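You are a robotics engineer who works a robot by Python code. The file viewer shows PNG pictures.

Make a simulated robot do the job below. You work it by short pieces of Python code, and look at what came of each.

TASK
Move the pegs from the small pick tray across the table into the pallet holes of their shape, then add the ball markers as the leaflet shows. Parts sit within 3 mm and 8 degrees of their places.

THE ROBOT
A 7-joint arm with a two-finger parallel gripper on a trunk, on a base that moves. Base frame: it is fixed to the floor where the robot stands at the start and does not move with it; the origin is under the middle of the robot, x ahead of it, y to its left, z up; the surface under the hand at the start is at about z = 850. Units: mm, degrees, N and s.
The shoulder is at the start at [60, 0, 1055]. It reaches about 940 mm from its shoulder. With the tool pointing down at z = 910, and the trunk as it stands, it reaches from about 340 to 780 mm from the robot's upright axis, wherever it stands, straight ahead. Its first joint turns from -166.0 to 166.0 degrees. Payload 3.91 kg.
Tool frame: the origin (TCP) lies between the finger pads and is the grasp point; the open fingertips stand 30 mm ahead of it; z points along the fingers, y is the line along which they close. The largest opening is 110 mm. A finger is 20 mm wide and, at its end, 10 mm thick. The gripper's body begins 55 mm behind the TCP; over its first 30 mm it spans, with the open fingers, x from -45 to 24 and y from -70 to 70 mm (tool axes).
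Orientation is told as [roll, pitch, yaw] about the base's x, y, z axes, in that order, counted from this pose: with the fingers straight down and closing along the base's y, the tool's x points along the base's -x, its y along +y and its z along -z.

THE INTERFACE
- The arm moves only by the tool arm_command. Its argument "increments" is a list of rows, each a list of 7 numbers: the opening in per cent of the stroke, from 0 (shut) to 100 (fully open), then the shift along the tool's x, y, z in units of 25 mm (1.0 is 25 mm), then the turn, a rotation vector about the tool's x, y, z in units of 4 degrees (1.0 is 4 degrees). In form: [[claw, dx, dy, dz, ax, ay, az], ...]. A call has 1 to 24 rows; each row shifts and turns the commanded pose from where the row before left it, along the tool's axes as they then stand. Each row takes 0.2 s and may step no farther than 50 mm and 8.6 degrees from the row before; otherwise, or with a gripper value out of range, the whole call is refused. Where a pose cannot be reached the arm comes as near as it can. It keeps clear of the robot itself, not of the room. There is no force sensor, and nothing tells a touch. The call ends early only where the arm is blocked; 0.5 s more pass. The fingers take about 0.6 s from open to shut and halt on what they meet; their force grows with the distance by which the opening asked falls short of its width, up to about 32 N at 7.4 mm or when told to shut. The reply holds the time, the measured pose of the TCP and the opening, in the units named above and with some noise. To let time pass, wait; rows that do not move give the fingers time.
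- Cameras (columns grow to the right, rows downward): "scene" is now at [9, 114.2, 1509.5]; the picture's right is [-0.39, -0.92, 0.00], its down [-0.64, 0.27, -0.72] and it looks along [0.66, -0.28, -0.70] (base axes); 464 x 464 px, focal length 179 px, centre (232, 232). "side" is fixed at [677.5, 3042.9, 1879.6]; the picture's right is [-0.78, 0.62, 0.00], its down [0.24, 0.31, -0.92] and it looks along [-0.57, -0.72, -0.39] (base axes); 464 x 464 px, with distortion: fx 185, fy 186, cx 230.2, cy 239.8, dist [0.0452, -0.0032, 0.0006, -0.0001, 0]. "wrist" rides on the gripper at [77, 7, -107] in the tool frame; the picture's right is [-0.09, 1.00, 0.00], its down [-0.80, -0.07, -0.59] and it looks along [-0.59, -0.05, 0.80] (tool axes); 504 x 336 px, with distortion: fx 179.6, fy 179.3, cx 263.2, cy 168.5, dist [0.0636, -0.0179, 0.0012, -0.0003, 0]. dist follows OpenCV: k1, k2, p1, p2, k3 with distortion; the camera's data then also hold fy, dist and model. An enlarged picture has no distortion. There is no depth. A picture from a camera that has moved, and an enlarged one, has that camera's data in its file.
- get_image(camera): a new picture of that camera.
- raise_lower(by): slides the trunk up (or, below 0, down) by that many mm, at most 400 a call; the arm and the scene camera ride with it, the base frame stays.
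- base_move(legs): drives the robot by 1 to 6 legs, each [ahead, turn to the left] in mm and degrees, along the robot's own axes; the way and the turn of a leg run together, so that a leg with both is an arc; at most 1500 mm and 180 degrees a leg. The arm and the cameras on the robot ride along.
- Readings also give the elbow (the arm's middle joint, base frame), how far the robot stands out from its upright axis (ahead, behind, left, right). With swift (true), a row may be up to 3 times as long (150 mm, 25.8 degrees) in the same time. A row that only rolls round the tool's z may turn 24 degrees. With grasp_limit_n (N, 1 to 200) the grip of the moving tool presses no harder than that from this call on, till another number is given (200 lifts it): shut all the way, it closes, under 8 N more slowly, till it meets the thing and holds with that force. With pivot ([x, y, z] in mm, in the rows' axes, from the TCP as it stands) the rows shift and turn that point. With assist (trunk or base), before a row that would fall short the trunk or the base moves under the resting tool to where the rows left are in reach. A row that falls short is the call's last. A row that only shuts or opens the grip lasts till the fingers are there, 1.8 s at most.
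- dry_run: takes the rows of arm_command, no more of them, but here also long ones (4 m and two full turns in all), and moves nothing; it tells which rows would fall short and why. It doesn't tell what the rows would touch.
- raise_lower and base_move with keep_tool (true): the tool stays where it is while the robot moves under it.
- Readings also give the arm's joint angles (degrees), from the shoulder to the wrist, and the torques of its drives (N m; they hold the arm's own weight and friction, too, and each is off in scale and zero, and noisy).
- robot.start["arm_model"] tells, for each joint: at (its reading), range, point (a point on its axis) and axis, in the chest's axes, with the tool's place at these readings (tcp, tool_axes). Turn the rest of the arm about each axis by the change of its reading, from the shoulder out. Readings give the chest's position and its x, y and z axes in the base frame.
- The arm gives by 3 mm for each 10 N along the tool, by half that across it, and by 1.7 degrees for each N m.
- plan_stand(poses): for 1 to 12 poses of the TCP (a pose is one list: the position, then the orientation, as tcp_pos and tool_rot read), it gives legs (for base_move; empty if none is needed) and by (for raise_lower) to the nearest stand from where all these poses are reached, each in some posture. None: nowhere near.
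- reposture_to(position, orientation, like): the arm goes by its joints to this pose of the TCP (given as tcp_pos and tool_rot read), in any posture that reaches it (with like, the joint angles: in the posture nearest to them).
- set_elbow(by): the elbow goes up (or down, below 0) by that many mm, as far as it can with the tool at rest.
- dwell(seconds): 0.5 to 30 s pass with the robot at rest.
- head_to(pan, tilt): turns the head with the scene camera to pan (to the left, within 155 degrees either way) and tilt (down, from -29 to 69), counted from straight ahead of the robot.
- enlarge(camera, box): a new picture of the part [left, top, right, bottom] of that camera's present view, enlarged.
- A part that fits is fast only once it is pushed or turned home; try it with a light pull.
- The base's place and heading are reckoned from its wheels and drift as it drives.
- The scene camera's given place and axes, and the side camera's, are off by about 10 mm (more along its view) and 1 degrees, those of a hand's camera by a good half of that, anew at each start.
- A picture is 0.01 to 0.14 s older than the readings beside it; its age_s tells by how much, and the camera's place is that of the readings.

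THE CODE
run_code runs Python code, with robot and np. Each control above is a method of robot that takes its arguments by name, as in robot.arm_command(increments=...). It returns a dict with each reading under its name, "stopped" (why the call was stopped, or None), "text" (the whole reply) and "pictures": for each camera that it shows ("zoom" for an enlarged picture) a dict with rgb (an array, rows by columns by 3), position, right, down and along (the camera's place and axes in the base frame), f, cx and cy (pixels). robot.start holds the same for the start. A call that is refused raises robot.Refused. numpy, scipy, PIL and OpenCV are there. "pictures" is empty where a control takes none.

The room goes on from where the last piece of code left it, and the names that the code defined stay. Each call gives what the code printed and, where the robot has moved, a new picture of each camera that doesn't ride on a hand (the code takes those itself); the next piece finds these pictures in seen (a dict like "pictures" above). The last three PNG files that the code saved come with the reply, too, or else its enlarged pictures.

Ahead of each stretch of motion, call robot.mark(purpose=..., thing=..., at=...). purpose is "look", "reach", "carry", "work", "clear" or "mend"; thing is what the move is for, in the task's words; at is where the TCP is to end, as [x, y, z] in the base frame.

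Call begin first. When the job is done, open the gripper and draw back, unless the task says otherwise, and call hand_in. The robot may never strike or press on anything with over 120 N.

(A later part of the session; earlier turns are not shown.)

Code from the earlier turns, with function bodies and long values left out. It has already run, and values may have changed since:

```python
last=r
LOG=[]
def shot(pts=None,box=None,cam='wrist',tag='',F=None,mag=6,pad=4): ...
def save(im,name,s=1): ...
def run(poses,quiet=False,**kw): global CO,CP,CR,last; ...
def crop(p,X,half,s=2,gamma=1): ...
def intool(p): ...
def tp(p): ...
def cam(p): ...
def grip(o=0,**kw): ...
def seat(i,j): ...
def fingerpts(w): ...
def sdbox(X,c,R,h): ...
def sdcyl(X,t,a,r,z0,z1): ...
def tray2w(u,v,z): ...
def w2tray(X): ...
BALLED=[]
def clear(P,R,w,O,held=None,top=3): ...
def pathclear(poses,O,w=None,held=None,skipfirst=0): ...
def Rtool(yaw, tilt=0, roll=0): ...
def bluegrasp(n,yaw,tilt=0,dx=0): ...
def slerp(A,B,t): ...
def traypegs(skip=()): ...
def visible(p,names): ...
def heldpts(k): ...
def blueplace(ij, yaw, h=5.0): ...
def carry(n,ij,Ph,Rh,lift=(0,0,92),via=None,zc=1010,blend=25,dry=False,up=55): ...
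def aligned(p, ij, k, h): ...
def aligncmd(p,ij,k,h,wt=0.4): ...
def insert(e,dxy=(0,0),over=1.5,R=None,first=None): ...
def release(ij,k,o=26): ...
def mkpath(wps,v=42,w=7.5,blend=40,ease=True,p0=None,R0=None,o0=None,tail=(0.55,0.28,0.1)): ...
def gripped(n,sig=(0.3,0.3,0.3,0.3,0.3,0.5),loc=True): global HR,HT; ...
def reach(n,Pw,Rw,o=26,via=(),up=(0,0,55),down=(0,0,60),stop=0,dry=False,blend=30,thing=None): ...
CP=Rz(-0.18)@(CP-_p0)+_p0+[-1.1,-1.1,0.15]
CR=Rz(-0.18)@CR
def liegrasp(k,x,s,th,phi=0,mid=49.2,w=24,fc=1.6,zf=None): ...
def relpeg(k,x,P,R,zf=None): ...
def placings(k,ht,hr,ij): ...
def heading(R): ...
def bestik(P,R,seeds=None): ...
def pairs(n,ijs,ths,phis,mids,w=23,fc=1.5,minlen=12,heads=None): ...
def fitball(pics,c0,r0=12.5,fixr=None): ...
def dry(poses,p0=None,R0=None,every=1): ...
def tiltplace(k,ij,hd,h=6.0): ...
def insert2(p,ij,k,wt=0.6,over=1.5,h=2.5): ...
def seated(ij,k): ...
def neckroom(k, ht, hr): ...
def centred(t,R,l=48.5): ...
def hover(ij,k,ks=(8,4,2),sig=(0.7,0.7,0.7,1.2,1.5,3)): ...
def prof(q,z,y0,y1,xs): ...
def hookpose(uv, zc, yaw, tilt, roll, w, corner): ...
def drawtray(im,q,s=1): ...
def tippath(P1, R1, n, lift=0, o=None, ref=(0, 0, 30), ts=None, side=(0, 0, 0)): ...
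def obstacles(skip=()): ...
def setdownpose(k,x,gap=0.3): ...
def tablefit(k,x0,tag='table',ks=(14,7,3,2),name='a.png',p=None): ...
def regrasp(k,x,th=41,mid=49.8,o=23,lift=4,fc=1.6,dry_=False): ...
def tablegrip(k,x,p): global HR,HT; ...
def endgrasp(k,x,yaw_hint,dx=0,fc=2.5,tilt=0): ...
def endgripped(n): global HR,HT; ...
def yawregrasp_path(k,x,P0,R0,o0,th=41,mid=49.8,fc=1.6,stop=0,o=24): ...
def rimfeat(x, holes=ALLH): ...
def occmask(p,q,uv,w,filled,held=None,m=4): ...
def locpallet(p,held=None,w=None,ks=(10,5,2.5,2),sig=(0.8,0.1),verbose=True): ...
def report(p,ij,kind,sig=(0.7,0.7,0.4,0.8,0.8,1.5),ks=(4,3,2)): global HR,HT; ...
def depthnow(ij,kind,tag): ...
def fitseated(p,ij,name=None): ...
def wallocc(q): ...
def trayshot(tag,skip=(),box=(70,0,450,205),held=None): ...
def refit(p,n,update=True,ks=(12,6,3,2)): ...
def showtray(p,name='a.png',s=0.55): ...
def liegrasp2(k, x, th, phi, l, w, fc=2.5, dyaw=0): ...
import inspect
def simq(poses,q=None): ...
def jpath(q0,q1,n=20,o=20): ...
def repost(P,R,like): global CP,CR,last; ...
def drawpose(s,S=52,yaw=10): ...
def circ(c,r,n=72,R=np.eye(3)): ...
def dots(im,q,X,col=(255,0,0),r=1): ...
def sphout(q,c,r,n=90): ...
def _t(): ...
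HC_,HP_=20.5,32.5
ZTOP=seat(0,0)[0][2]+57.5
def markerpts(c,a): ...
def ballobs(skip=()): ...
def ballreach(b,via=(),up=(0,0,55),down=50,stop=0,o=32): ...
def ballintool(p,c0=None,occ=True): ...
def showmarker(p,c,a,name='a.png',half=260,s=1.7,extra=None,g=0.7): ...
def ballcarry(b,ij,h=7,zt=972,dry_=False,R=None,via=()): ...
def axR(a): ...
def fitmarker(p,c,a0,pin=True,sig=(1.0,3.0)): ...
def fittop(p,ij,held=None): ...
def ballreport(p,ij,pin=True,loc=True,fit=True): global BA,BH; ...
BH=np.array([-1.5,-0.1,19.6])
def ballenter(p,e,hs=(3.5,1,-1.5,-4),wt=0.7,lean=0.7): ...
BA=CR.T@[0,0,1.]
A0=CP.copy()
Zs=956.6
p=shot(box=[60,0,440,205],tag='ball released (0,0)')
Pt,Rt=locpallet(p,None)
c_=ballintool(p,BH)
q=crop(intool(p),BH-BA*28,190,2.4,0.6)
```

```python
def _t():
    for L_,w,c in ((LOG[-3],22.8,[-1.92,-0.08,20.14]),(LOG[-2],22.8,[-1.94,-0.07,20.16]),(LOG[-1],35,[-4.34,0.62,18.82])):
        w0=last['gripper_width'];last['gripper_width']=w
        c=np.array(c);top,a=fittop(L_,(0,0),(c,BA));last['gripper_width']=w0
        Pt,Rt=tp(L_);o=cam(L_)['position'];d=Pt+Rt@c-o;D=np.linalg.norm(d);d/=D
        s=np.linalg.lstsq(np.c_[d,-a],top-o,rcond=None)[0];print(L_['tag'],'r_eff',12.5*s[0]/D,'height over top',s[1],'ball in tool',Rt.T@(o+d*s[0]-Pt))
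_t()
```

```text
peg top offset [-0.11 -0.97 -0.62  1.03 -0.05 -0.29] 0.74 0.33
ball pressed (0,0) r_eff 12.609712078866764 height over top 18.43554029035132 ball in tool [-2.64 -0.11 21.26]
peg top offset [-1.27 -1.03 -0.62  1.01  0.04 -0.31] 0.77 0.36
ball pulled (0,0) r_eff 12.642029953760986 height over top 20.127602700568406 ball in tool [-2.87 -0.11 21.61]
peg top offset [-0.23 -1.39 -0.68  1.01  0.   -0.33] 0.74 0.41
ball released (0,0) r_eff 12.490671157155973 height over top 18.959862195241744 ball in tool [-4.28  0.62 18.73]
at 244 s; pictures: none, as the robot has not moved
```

```python
src=inspect.getsource(ballintool).replace('r=12.5;','r=12.34;');exec(src)
src=inspect.getsource(fitmarker).replace('(8,HC_,15.5,True)','(7.85,HC_,15.5,True)');exec(src)
HP_,HC_,RPIN=31.4,20.3,4.7
def ballgrab(b,up=(0,0,46),via=(),down=55):
    global BH,BA
    path,Pw,qe=ballreach(b,up=up,via=via,down=down,stop=0.6)
    robot.mark(purpose='reach',thing='ball marker',at=list(map(float,Pw)));run(path)
    p=shot(box=[200,70,330,205],tag='at ball %d'%b);c=ballintool(p)
    assert abs(c[1])<2.0 and abs(c[0])<4 and abs(c[2]-19)<4
    grip(0)
    g=shot(box=[200,70,330,205],tag='grip ball %d'%b);BH=ballintool(g,c);BA=CR.T@[0,0,1.];showmarker(g,BH,BA)
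path,Pw,qe=ballreach(2,up=(0,0,46),via=[([577,-420,992],0.7)],down=55,stop=0.6);print(np.array([a[0] for a in path]).round(0).tolist())
ballgrab(2,via=[([577,-420,992],0.7)])
```

```text
sim: leaflet clearance [208. 122. 120.  94.] ikerr 0.0 q end [ 33.  52. -25.  87.  21.  36.  23.] limit margin [131.  66. 111.  27. 143.  74. 120.]
path clearance [((3.3, 1), ('finger', ('ball', (0, 0)))), ((5.1, 10), ('finger', ('B', 2))), ((8.2, 11), ('finger', ('B', 1))), ((8.3, 11), ('finger', 'rack')), ((19.1, 0), ('finger', (1, 0))), ((19.2, 0), ('finger', (0, 0)))]
12
[[596.0, -195.0, 975.0], [594.0, -211.0, 1000.0], [591.0, -253.0, 998.0], [587.0, -294.0, 997.0], [584.0, -335.0, 995.0], [581.0, -377.0, 994.0], [577.0, -418.0, 990.0], [572.0, -456.0, 975.0], [570.0, -479.0, 948.0], [569.0, -479.0, 926.0], [569.0, -479.0, 914.0], [569.0, -479.0, 910.0]]
sim: leaflet clearance [208. 122. 120.  94.] ikerr 0.0 q end [ 33.  52. -25.  87.  21.  36.  23.] limit margin [131.  66. 111.  27. 143.  74. 120.]
path clearance [((3.3, 1), ('finger', ('ball', (0, 0)))), ((5.1, 10), ('finger', ('B', 2))), ((8.2, 11), ('finger', ('B', 1))), ((8.3, 11), ('finger', 'rack')), ((19.1, 0), ('finger', (1, 0))), ((19.2, 0), ('finger', (0, 0)))]
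12
t 246.5 tcp [569.7, -478.0, 910.9] err [0.24 1.3  0.77] [-0.1  -0.01 -0.1 ] w 35.0 q [ 33.  52. -24.  88.  21.  36.  24.] chest 1124.0 stop None
ball in tool [-0.51 -0.15 20.17] n 120 med 0.39
t 247.1 tcp [570.4, -478.5, 912.6] err [0.94 0.8  2.47] [-0.1  -0.01 -0.1 ] w 23.2 q [ 33.  52. -24.  88.  21.  36.  24.] chest 1124.0 stop None
ball in tool [-0.37 -0.06 20.33] n 76 med 0.23
at 247 s; pictures: scene, side, a.png
```

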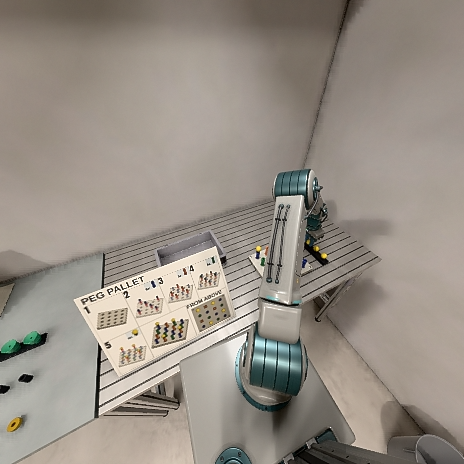

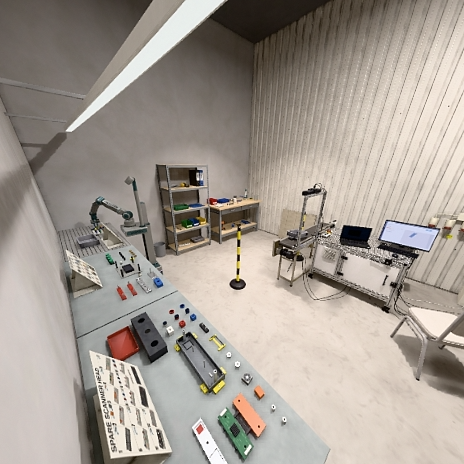

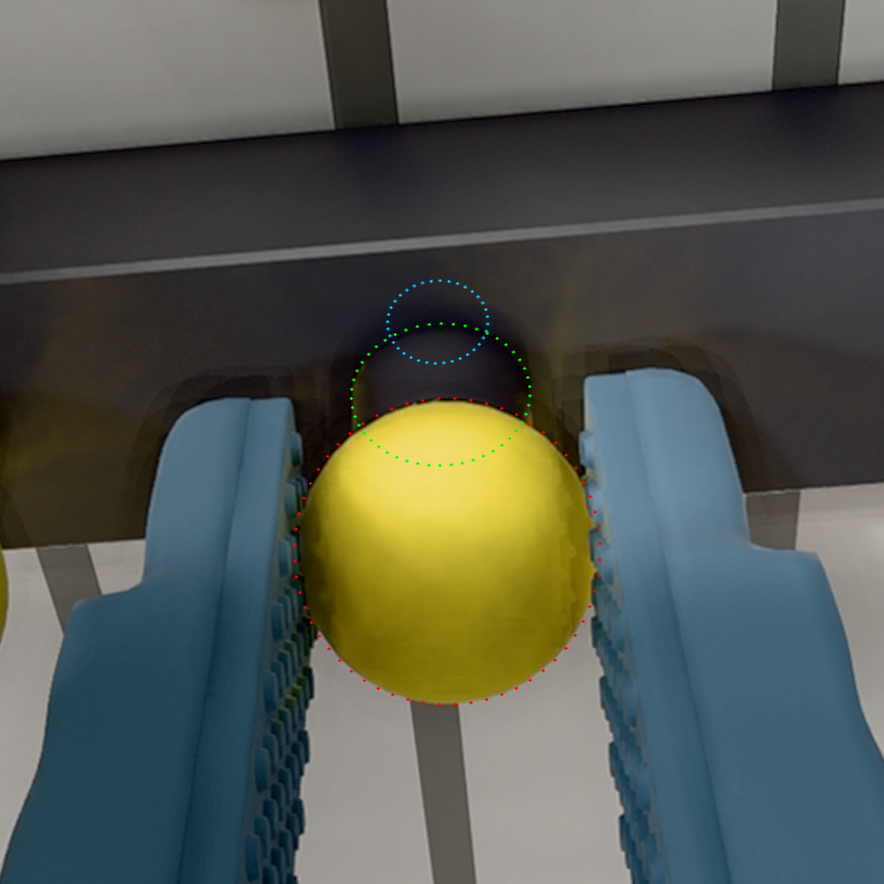

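```python
def ballover(b,ij,h=6,R=None,via=(),zt=970):
    path=ballcarry(b,ij,h=h,dry_=True,R=R,via=via,zt=zt);path=[(CP+[0,0,6],CR,0),(CP+[0,0,22],CR,0)]+path[1:]
    dry(path,every=2)
    robot.mark(purpose='carry',thing='ball marker',at=list(map(float,path[-1][0]-[0,0,h+11])));run(path)
    p=shot(box=[60,0,440,205],tag='ball hover %s'%(ij,));return p,ballreport(p,ij)
p,e=ballover(2,(0,2))
```

```text
sim: leaflet clearance [212. 195. 226. 197.] ikerr 0.0 q end [  9.  37. -31. 108.  16.  34.  40.] limit margin [131.  67. 116.  39. 144.  74. 132.]
path clearance [((6.0, 9), ('peg', (0, 2))), ((15.8, 0), ('finger', ('B', 1))), ((23.6, 5), ('peg', (0, 3))), ((25.4, 0), ('peg', ('B', 1))), ((26.5, 9), ('finger', (0, 2))), ((29.4, 5), ('peg', (1, 3)))]
10 [[0.0, 0.0, 16.6], [1.1, 5.9, 47.5], [5.3, 27.5, 71.8]]
dry: every row is in reach
t 249.8 tcp [603.5, -302.1, 976.4] err [0.2  1.65 1.36] [-0.09 -0.1  -0.08] w 23.2 q [  9.  36. -31. 108.  16.  34.  41.] chest 1124.0 stop None
locpallet [ 0.66 -0.52 -0.11 -0.03 -0.02  0.02] n 332 inl 0.88 med 0.2 | tool-cmd [0.26 1.32 1.38] [-0.1  -0.03 -0.13]
ball in tool [-0.84 -0.07 21.04] n 76 med 0.37
marker tilt [-0.14 -0.04] n 82 med 0.43
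peg top offset [ 0.32 -0.06  0.29  0.31 -0.07 -0.15] 0.8 0.5
tip - top [-0.06  1.07  7.15] marker lean [ 0.02 -0.04] peg lean [ 0.03 -0.37]
at 250 s; pictures: scene, side, a.png
```

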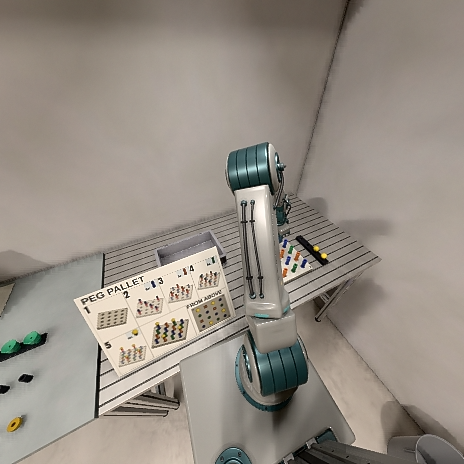

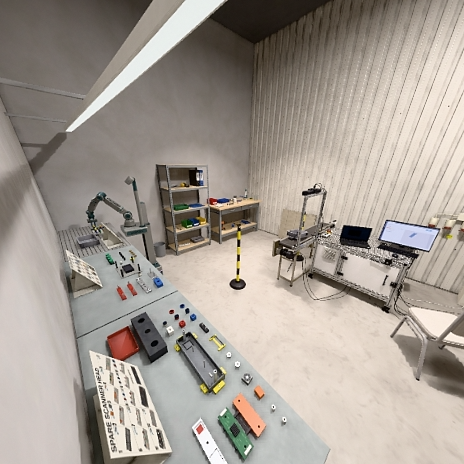

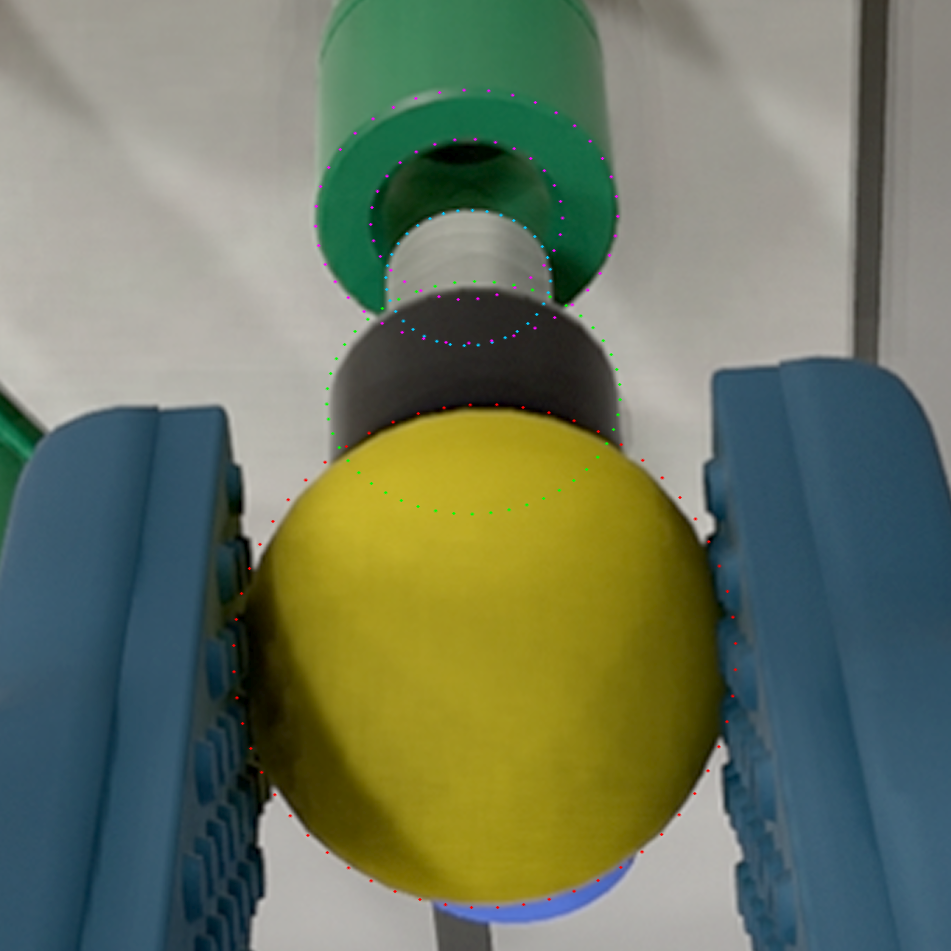

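```python
def ballseat(p,e,ij,wt=0.7):
    tq0=np.array(last['joint torques']);c0=ballintool(p,BH)
    T0=ballenter(p,e,hs=(3.2,0.8,-2,-5),wt=wt)
    p1=shot(box=[130,0,400,205],tag='ball enter %s'%(ij,));Pt,Rt=locpallet(p1,markerpts(BH,BA));c1=ballintool(p1,BH)
    dq=np.array(last['joint torques'])-tq0;dep=(Pt+Rt@(BH-BA*HP_))[2]-ZTOP;print('depth',dep,'torque change',dq.round(2),'slip',(c1-c0).round(2))
    save(crop(intool(p1),BH-BA*28,120,3.4,0.55)['rgb'],'a.png')
    if dep>-3 or dq[3]>1.3 or np.linalg.norm(c1-c0)>0.7:print('NOT SURE IT ENTERED');return False
    A0=CP.copy();D=HP_-HC_+dep+2.0
    run([(A0-[0,0,D*t],CR,0) for t in (0.35,0.75,1)])
    p2=shot(box=[130,0,400,205],tag='ball home %s'%(ij,));Pt,Rt=locpallet(p2,markerpts(BH,BA));c2=ballintool(p2,BH)
    print('ball - seat',Pt+Rt@c2-seat(*ij)[0]-[0,0,57.5+HC_],'torque change',(np.array(last['joint torques'])-tq0).round(2))
    save(crop(intool(p2),BH-BA*28,170,2.6,0.55)['rgb'],'b.png');return True
ballseat(p,e-[0,0.15,0.15],(0,2))
```

```text
ball in tool [-0.84 -0.07 21.04] n 76 med 0.37
t 250.8 tcp [604.8, -304.5, 963.2] err [ 1.37 -0.26 -0.25] [-0.07  0.01 -0.1 ] w 23.2 q [ 10.  38. -30. 108.  17.  32.  40.] chest 1124.0 stop None
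locpallet [-0.06 -0.1  -0.61 -0.09  0.04  0.09] n 284 inl 0.88 med 0.22 | tool-cmd [1.02 0.37 0.04] [-0.11 -0.01 -0.17]
ball in tool [-0.81 -0.06 20.99] n 76 med 0.46
depth -5.840323277725588 torque change [ 0.35 -0.44  0.62 -0.32  0.16 -0.19 -0.07] slip [ 0.03  0.01 -0.05]
t 251.7 tcp [604.3, -303.1, 959.4] err [0.87 1.14 3.21] [-0.07 -0.09 -0.08] w 23.2 q [ 10.  38. -30. 108.  17.  32.  40.] chest 1124.2 stop None
locpallet [-0.16  0.13  0.62 -0.07 -0.01  0.01] n 280 inl 0.88 med 0.24 | tool-cmd [0.44 1.23 3.3 ] [-0.2  -0.09 -0.14]
ball in tool [-0.78 -0.04 20.94] n 76 med 0.53
ball - seat [0.63 0.13 1.06] torque change [-0.17  3.31  1.07  1.02  0.19 -0.08  0.02]
at 252 s; pictures: scene, side, a.png, b.png
```

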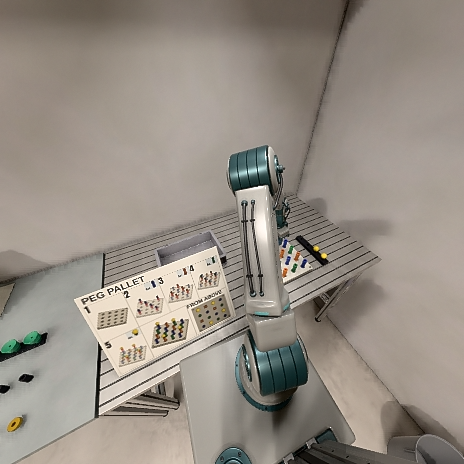

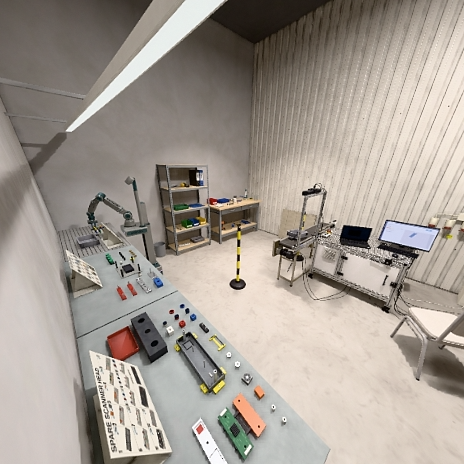

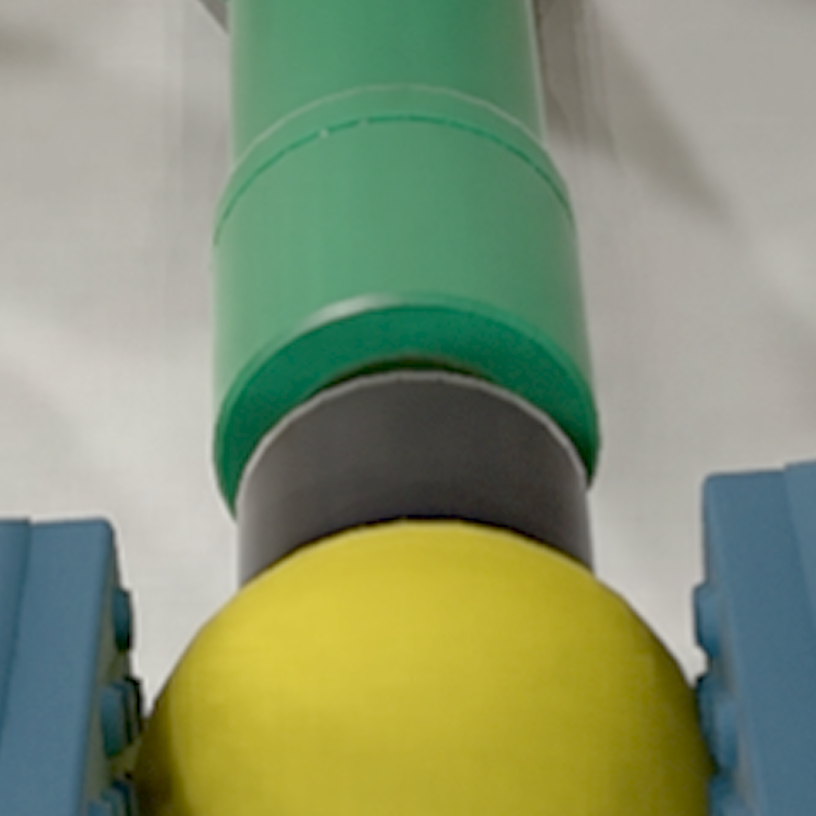

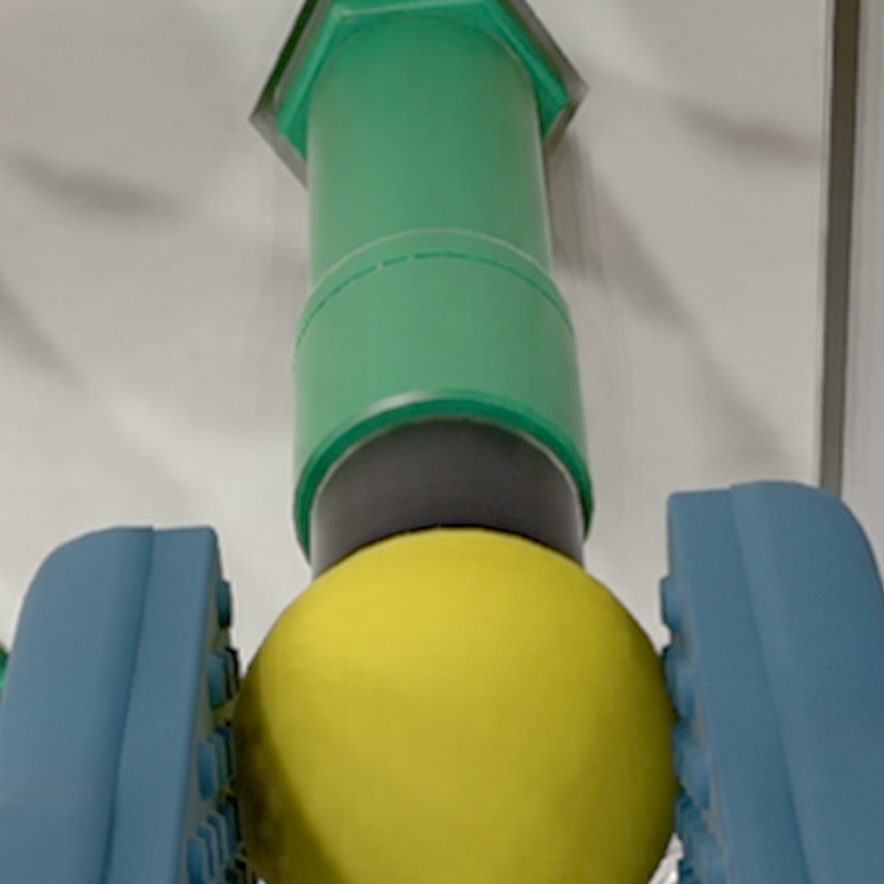

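```python
def ballrelease(ij):
    robot.mark(purpose='clear',thing='ball marker',at=list(map(float,CP)))
    grip(32);BALLED.append(ij)
    p=shot(box=[130,0,400,205],tag='ball released %s'%(ij,));Pt,Rt=locpallet(p,None);c=ballintool(p,BH);d=Pt+Rt@c-seat(*ij)[0]-[0,0,57.5+HC_];print('ball - seat',d)
    save(crop(intool(p),BH-BA*28,190,2.4,0.6)['rgb'],'b.png');return d
d=ballrelease((0,2))
assert abs(d).max()<2.5
ballgrab(1,via=[([540,-440,992],0.7)])
```

```text
t 252.2 tcp [604.4, -303.4, 957.1] err [0.97 0.84 0.91] [-0.07  0.01 -0.1 ] w 35.1 q [ 10.  39. -29. 108.  17.  32.  40.] chest 1123.9 stop None
locpallet [ 0.45  0.01  0.51 -0.05  0.06  0.06] n 263 inl 0.88 med 0.24 | tool-cmd [0.55 1.33 0.08] [-0.17 -0.02 -0.15]
ball in tool [-1.76 -0.54 18.44] n 120 med 0.68
ball - seat [ 0.24 -0.26  0.48]
sim: leaflet clearance [221. 196. 227. 197.] ikerr 0.0 q end [ 37.  49. -23.  95.  21.  32.  18.] limit margin [127.  69. 115.  39. 143.  77. 132.]
path clearance [((2.0, 1), ('finger', ('ball', (0, 2)))), ((5.1, 8), ('finger', ('B', 1))), ((8.1, 9), ('finger', ('B', 0))), ((8.5, 9), ('finger', 'rack')), ((20.1, 0), ('finger', (0, 2))), ((20.6, 0), ('finger', (1, 2)))]
10
t 254.7 tcp [520.4, -481.9, 910.0] err [ 0.63  0.21 -0.37] [-0.1  -0.01 -0.1 ] w 35.1 q [ 37.  49. -23.  95.  21.  31.  18.] chest 1124.0 stop None
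ball in tool [-0.8   0.11 19.6 ] n 120 med 0.39
t 255.2 tcp [520.5, -481.7, 910.5] err [0.73 0.41 0.13] [-0.1  -0.01 -0.1 ] w 23.1 q [ 37.  49. -23.  95.  21.  31.  18.] chest 1124.0 stop None
ball in tool [-0.92 -0.02 19.91] n 76 med 0.21
at 255 s; pictures: scene, side, b.png, a.png
```

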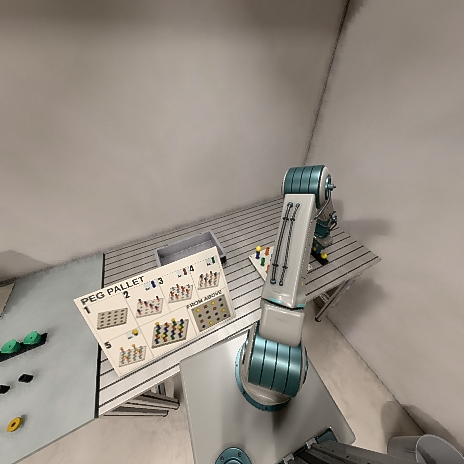

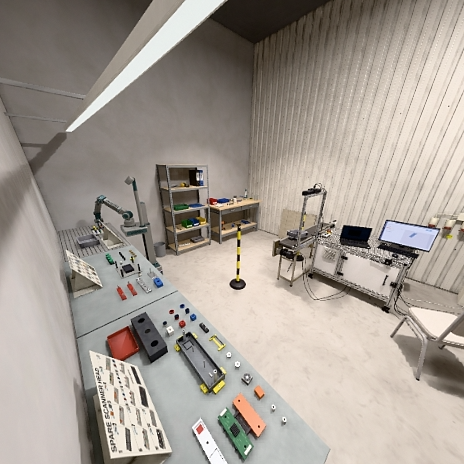

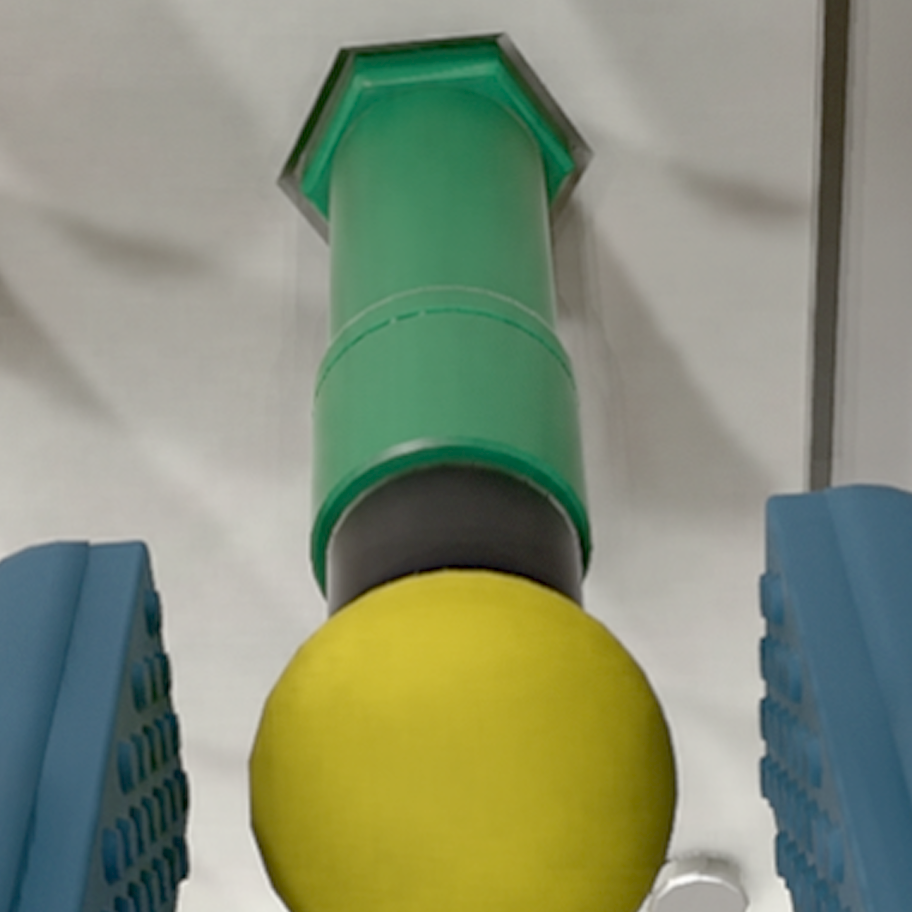

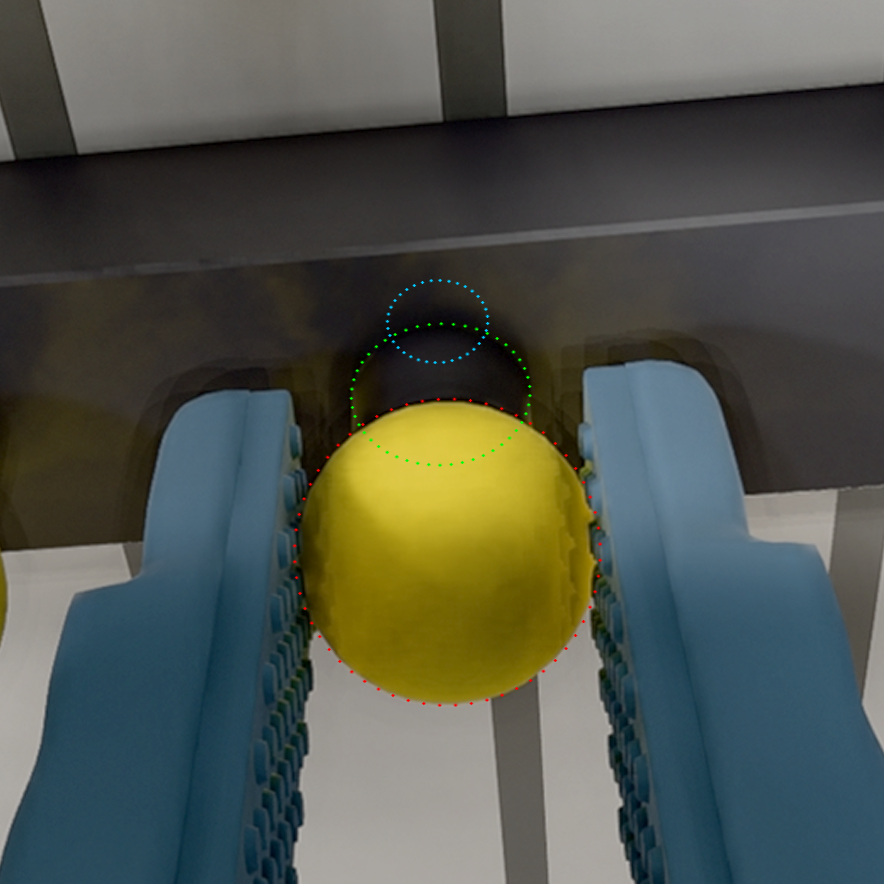

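```python
path=ballcarry(1,(3,1),h=6,zt=970,dry_=True)
dry(path+[(path[-1][0]-[0,0,20],CR,0)],every=1)
print(np.array([a[0] for a in path]).round(0).tolist())
```

```text
sim: leaflet clearance [230. 195. 190. 146.] ikerr 0.0 q end [  9.  22. -34. 135.  12.  20.  35.] limit margin [127.  71. 112.  12. 144.  79. 136.]
path clearance [((6.0, 10), ('peg', (3, 1))), ((15.8, 0), ('finger', ('B', 0))), ((23.9, 5), ('peg', (3, 3))), ((23.9, 6), ('peg', (3, 2))), ((25.3, 5), ('peg', (2, 3))), ((25.7, 0), ('peg', ('B', 0)))]
11 [[0.0, 0.0, 17.7], [-2.0, 7.7, 50.0], [-8.1, 31.7, 74.4]]
dry: every row is in reach
[[520.0, -482.0, 928.0], [518.0, -474.0, 960.0], [512.0, -450.0, 985.0], [503.0, -418.0, 990.0], [495.0, -384.0, 991.0], [486.0, -349.0, 992.0], [477.0, -315.0, 992.0], [468.0, -281.0, 993.0], [465.0, -266.0, 985.0], [463.0, -260.0, 977.0], [463.0, -258.0, 975.0]]
at 255 s; pictures: scene, side
```

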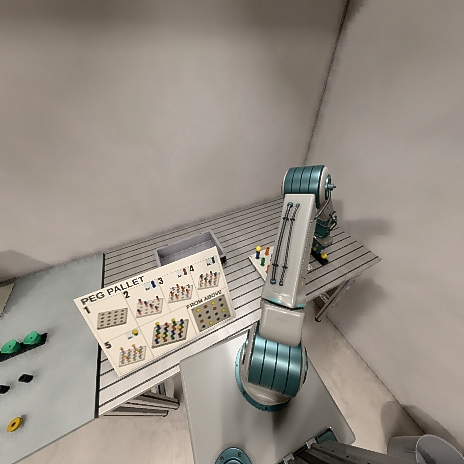

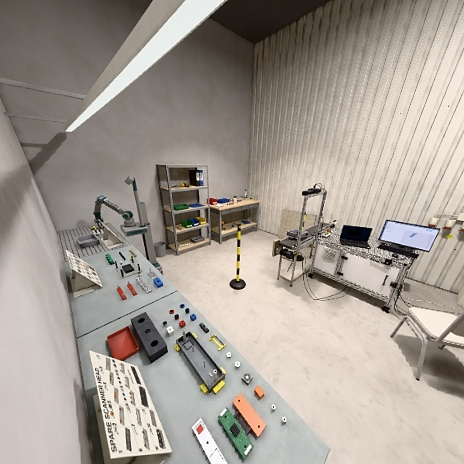

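```python
p,e=ballover(1,(3,1))
```

```text
sim: leaflet clearance [230. 195. 190. 146.] ikerr 0.0 q end [  9.  22. -34. 135.  12.  20.  35.] limit margin [127.  71. 112.  12. 144.  79. 136.]
path clearance [((6.0, 10), ('peg', (3, 1))), ((15.8, 0), ('finger', ('B', 0))), ((23.9, 5), ('peg', (3, 3))), ((23.9, 6), ('peg', (3, 2))), ((25.3, 5), ('peg', (2, 3))), ((25.7, 0), ('peg', ('B', 0)))]
11 [[0.0, 0.0, 17.7], [-2.0, 7.7, 50.0], [-8.1, 31.7, 74.4]]
dry: every row is in reach
t 257.9 tcp [462.6, -257.2, 975.2] err [0.   0.67 0.69] [-0.1  -0.01 -0.1 ] w 23.1 q [  8.  22. -34. 135.  12.  19.  36.] chest 1124.0 stop None
locpallet [ 1.3  -0.41  0.48  0.06 -0.07  0.  ] n 345 inl 0.89 med 0.19 | tool-cmd [0.62 1.96 0.69] [-0.19 -0.1  -0.16]
ball in tool [-1.32 -0.06 20.48] n 76 med 0.47
marker tilt [-0.07 -0.01] n 82 med 0.59
peg top offset [-0.09 -0.36 -0.19  1.19 -0.04 -0.29] 0.92 0.34
tip - top [0.78 1.95 6.53] marker lean [-0.09  0.12] peg lean [ 0.1  -1.54]
at 258 s; pictures: scene, side, a.png
```

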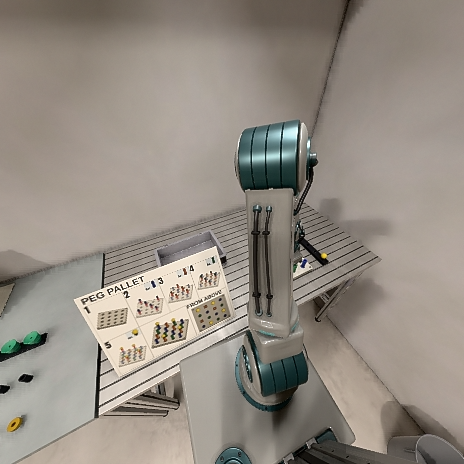

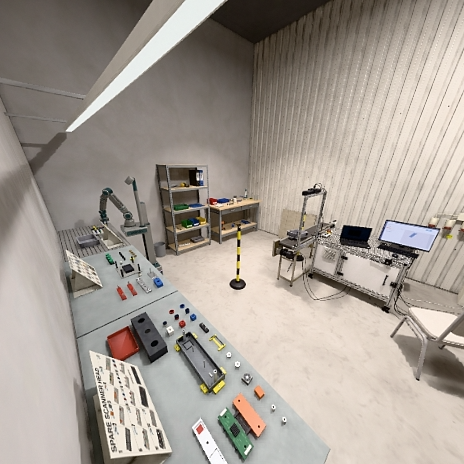

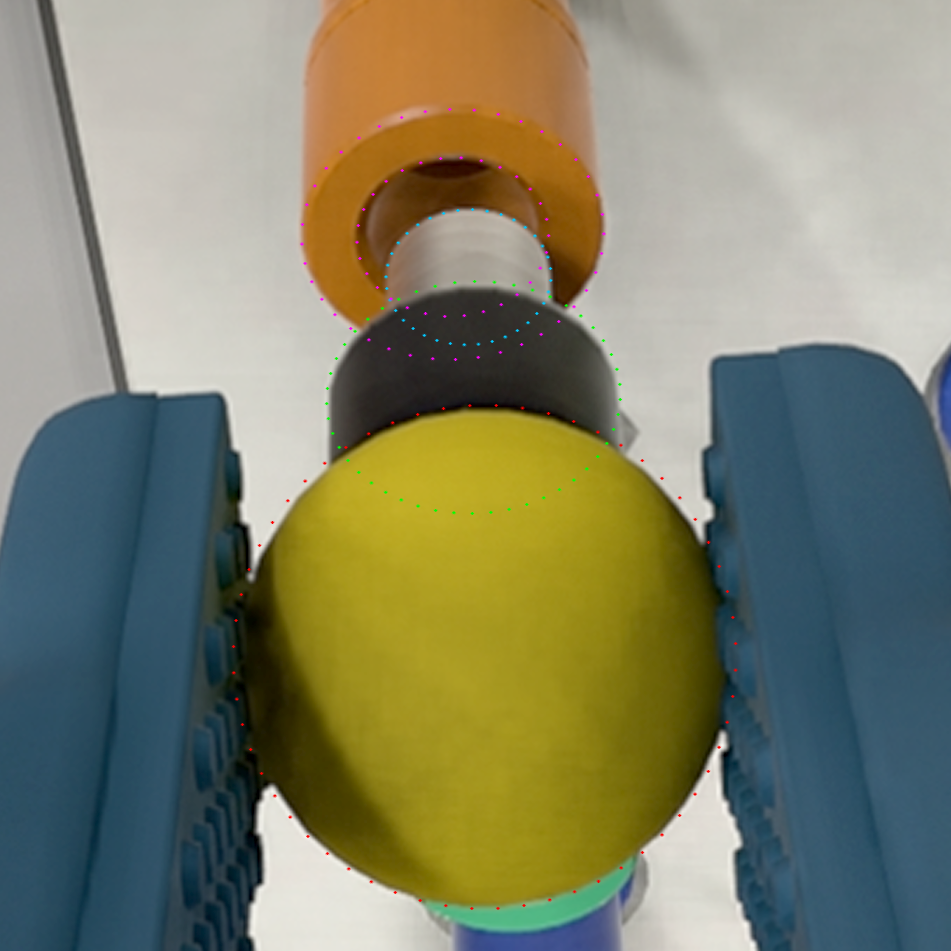

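```python
ballenter(p,e-[0,0.15,0.15],hs=(3.5,2.5),wt=0.7)
p=shot(box=[60,0,440,205],tag='ball hover2 (3,1)');e=ballreport(p,(3,1),fit=False)
```

```text
t 258.6 tcp [462.7, -259.7, 971.3] err [ 0.64 -0.55  0.45] [-0.19 -0.06 -0.3 ] w 23.1 q [  9.  23. -33. 135.  13.  19.  35.] chest 1124.0 stop None
locpallet [ 0.24  0.81  0.22 -0.13  0.    0.03] n 348 inl 0.89 med 0.2 | tool-cmd [0.14 1.02 0.51] [-0.18 -0.13 -0.21]
peg top offset [-0.11 -0.47 -0.24  1.18 -0.06 -0.3 ] 0.95 0.35
tip - top [-0.26 -0.08  2.7 ] marker lean [-0.06  0.03] peg lean [ 0.13 -1.65]
at 259 s; pictures: scene, side, a.png
```

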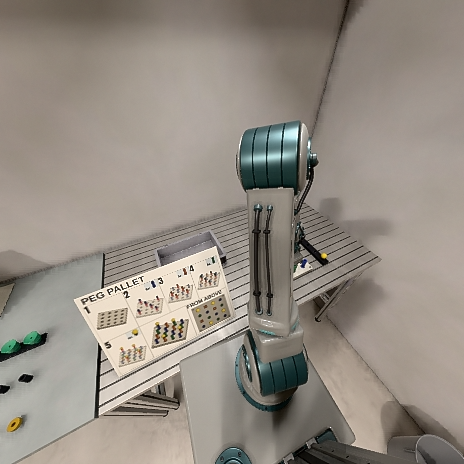

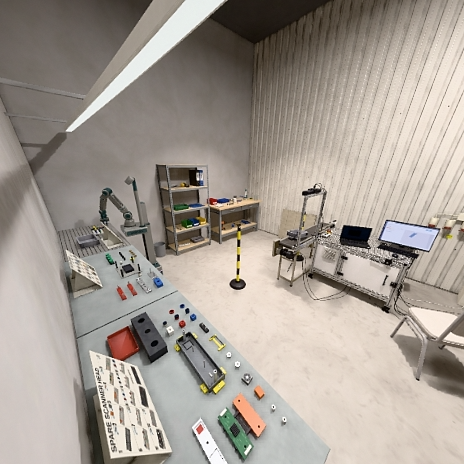

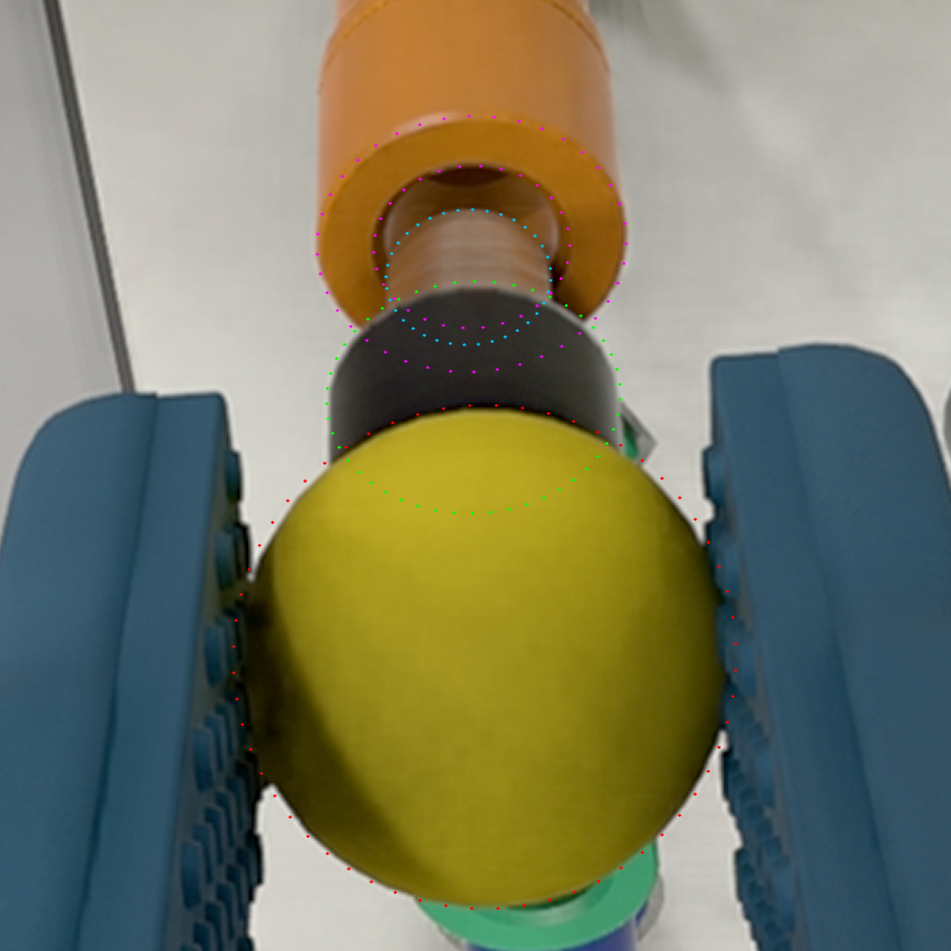

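```python
def ballseat(p,e,ij,wt=0.7,hs=(3.2,0.8,-2,-5)):
    tq0=np.array(last['joint torques']);c0=ballintool(p,BH)
    T0=ballenter(p,e,hs=hs,wt=wt)
    p1=shot(box=[130,0,400,205],tag='ball enter %s'%(ij,));Pt,Rt=locpallet(p1,markerpts(BH,BA));c1=ballintool(p1,BH)
    dq=np.array(last['joint torques'])-tq0;dep=(Pt+Rt@(BH-BA*HP_))[2]-ZTOP;print('depth',dep,'torque change',dq.round(2),'slip',(c1-c0).round(2))
    save(crop(intool(p1),BH-BA*28,120,3.4,0.55)['rgb'],'a.png')
    if dep>-3 or dq[3]>1.3 or np.linalg.norm(c1-c0)>0.7:print('NOT SURE IT ENTERED');return False
    A0=CP.copy();D=HP_-HC_+dep+2.0
    run([(A0-[0,0,D*t],CR,0) for t in (0.35,0.75,1)])
    p2=shot(box=[130,0,400,205],tag='ball home %s'%(ij,));Pt,Rt=locpallet(p2,markerpts(BH,BA));c2=ballintool(p2,BH)
    print('ball - seat',Pt+Rt@c2-seat(*ij)[0]-[0,0,57.5+HC_],'torque change',(np.array(last['joint torques'])-tq0).round(2))
    save(crop(intool(p2),BH-BA*28,170,2.6,0.55)['rgb'],'b.png');return True
ballseat(p,e-[0,0.3,0.15],(3,1),wt=0.8,hs=(0.5,-2,-5))
```

```text
ball in tool [-1.25 -0.03 20.33] n 76 med 0.53
t 259.5 tcp [462.7, -257.9, 963.3] err [ 0.32  0.68 -0.1 ] [-0.2 -0.1 -0.2] w 23.1 q [ 10.  24. -32. 135.  14.  18.  35.] chest 1124.0 stop None
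locpallet [ 0.26  0.34  0.42 -0.05 -0.1  -0.06] n 290 inl 0.88 med 0.21 | tool-cmd [ 1.43  1.61 -0.05] [-0.28 -0.14 -0.19]
ball in tool [-1.25 -0.06 20.34] n 76 med 0.57
depth -5.380082913784804 torque change [ 0.61 -0.75  0.17  0.24  0.02 -0.04  0.04] slip [ 0.   -0.03  0.01]
t 260.4 tcp [463.6, -257.7, 958.7] err [1.22 0.88 3.02] [-0.2 -0.1 -0.2] w 23.1 q [ 11.  24. -31. 135.  14.  17.  34.] chest 1124.2 stop None
locpallet [ 1.19  0.13 -0.27  0.01 -0.   -0.03] n 286 inl 0.87 med 0.24 | tool-cmd [0.67 1.26 3.12] [-0.31 -0.15 -0.18]
ball in tool [-1.14 -0.05 20.15] n 76 med 0.71
ball - seat [0.45 0.23 1.22] torque change [0.57 1.54 0.62 1.7  0.04 0.06 0.01]
at 260 s; pictures: scene, side, a.png, b.png
```

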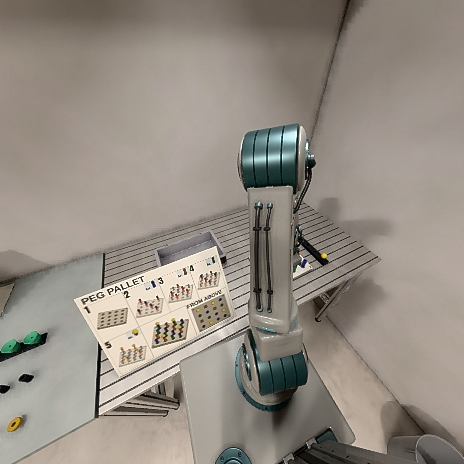

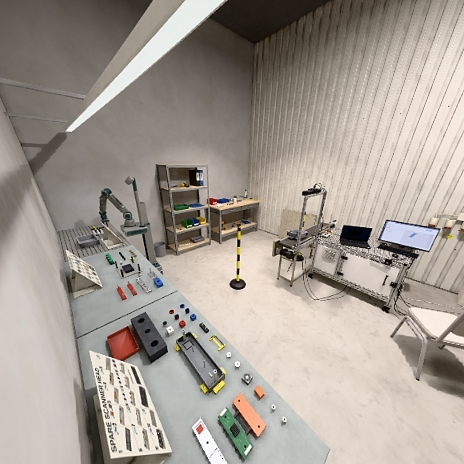

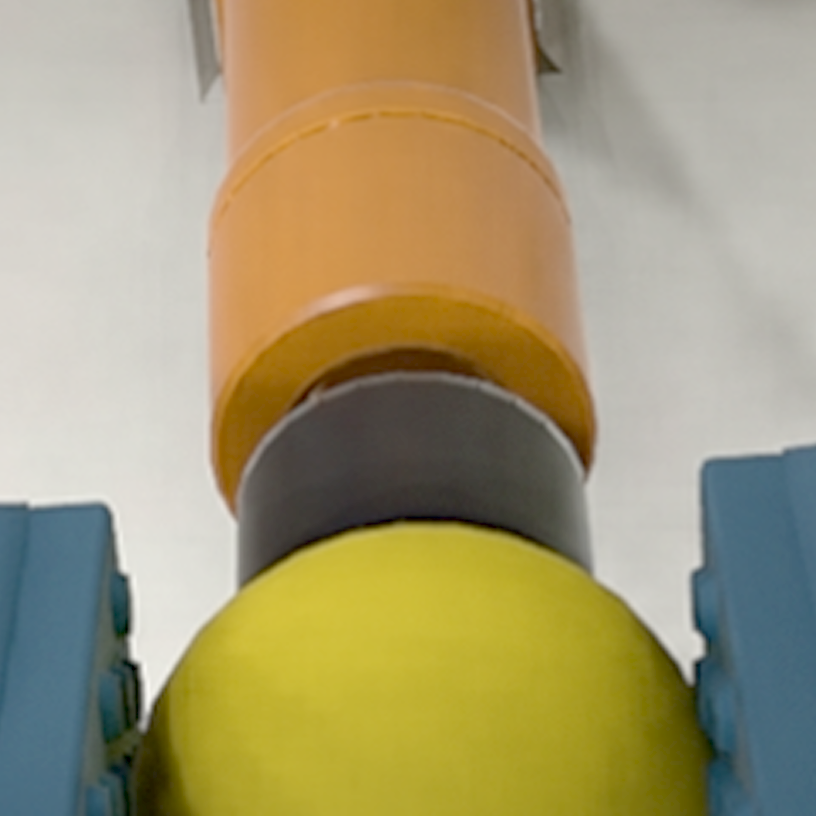

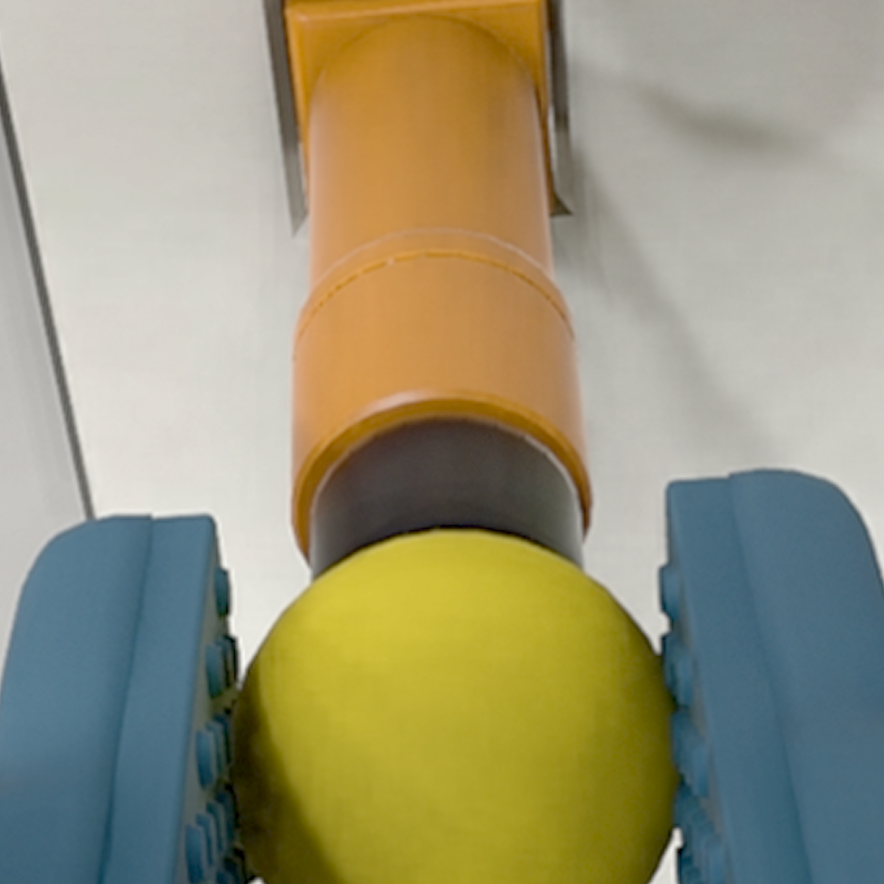

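```python
d=ballrelease((3,1))
assert abs(d).max()<2.5
ballgrab(0,via=[([468,-430,992],0.7)])
```

```text
t 261.1 tcp [462.4, -257.5, 955.2] err [ 0.02  1.08 -0.48] [-0.2 -0.1 -0.2] w 35.1 q [ 12.  25. -31. 135.  15.  16.  34.] chest 1123.9 stop None
locpallet [ 0.97  1.11 -0.45 -0.06 -0.   -0.02] n 276 inl 0.85 med 0.26 | tool-cmd [ 0.48  1.25 -0.27] [-0.31 -0.2  -0.13]
ball in tool [-2.45 -0.14 17.79] n 120 med 0.67
ball - seat [ 0.22 -0.61  0.39]
sim: leaflet clearance [241. 196. 191. 147.] ikerr 0.0 q end [ 42.  46. -23. 100.  23.  28.  11.] limit margin [122.  72. 110.  12. 141.  82. 136.]
path clearance [((4.3, 0), ('finger', ('ball', (3, 1)))), ((5.1, 9), ('finger', ('B', 0))), ((8.9, 10), ('finger', 'rack')), ((19.3, 0), ('finger', (3, 1))), ((19.8, 0), ('finger', (2, 1))), ((29.1, 10), ('finger', 'table'))]
11
t 263.7 tcp [469.3, -483.6, 909.7] err [-0.72  1.2  -1.07] [ 0.09  0.2  -0.14] w 35.1 q [ 42.  46. -22. 101.  22.  28.  12.] chest 1124.0 stop None
ball in tool [-1.54  0.02 18.96] n 120 med 0.34
t 264.2 tcp [469.7, -484.2, 910.3] err [-0.32  0.6  -0.47] [ 0.09  0.2  -0.14] w 23.1 q [ 42.  46. -22. 100.  22.  28.  12.] chest 1124.0 stop None
ball in tool [-1.18 -0.02 18.81] n 75 med 0.2
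at 264 s; pictures: scene, side, b.png, a.png
```

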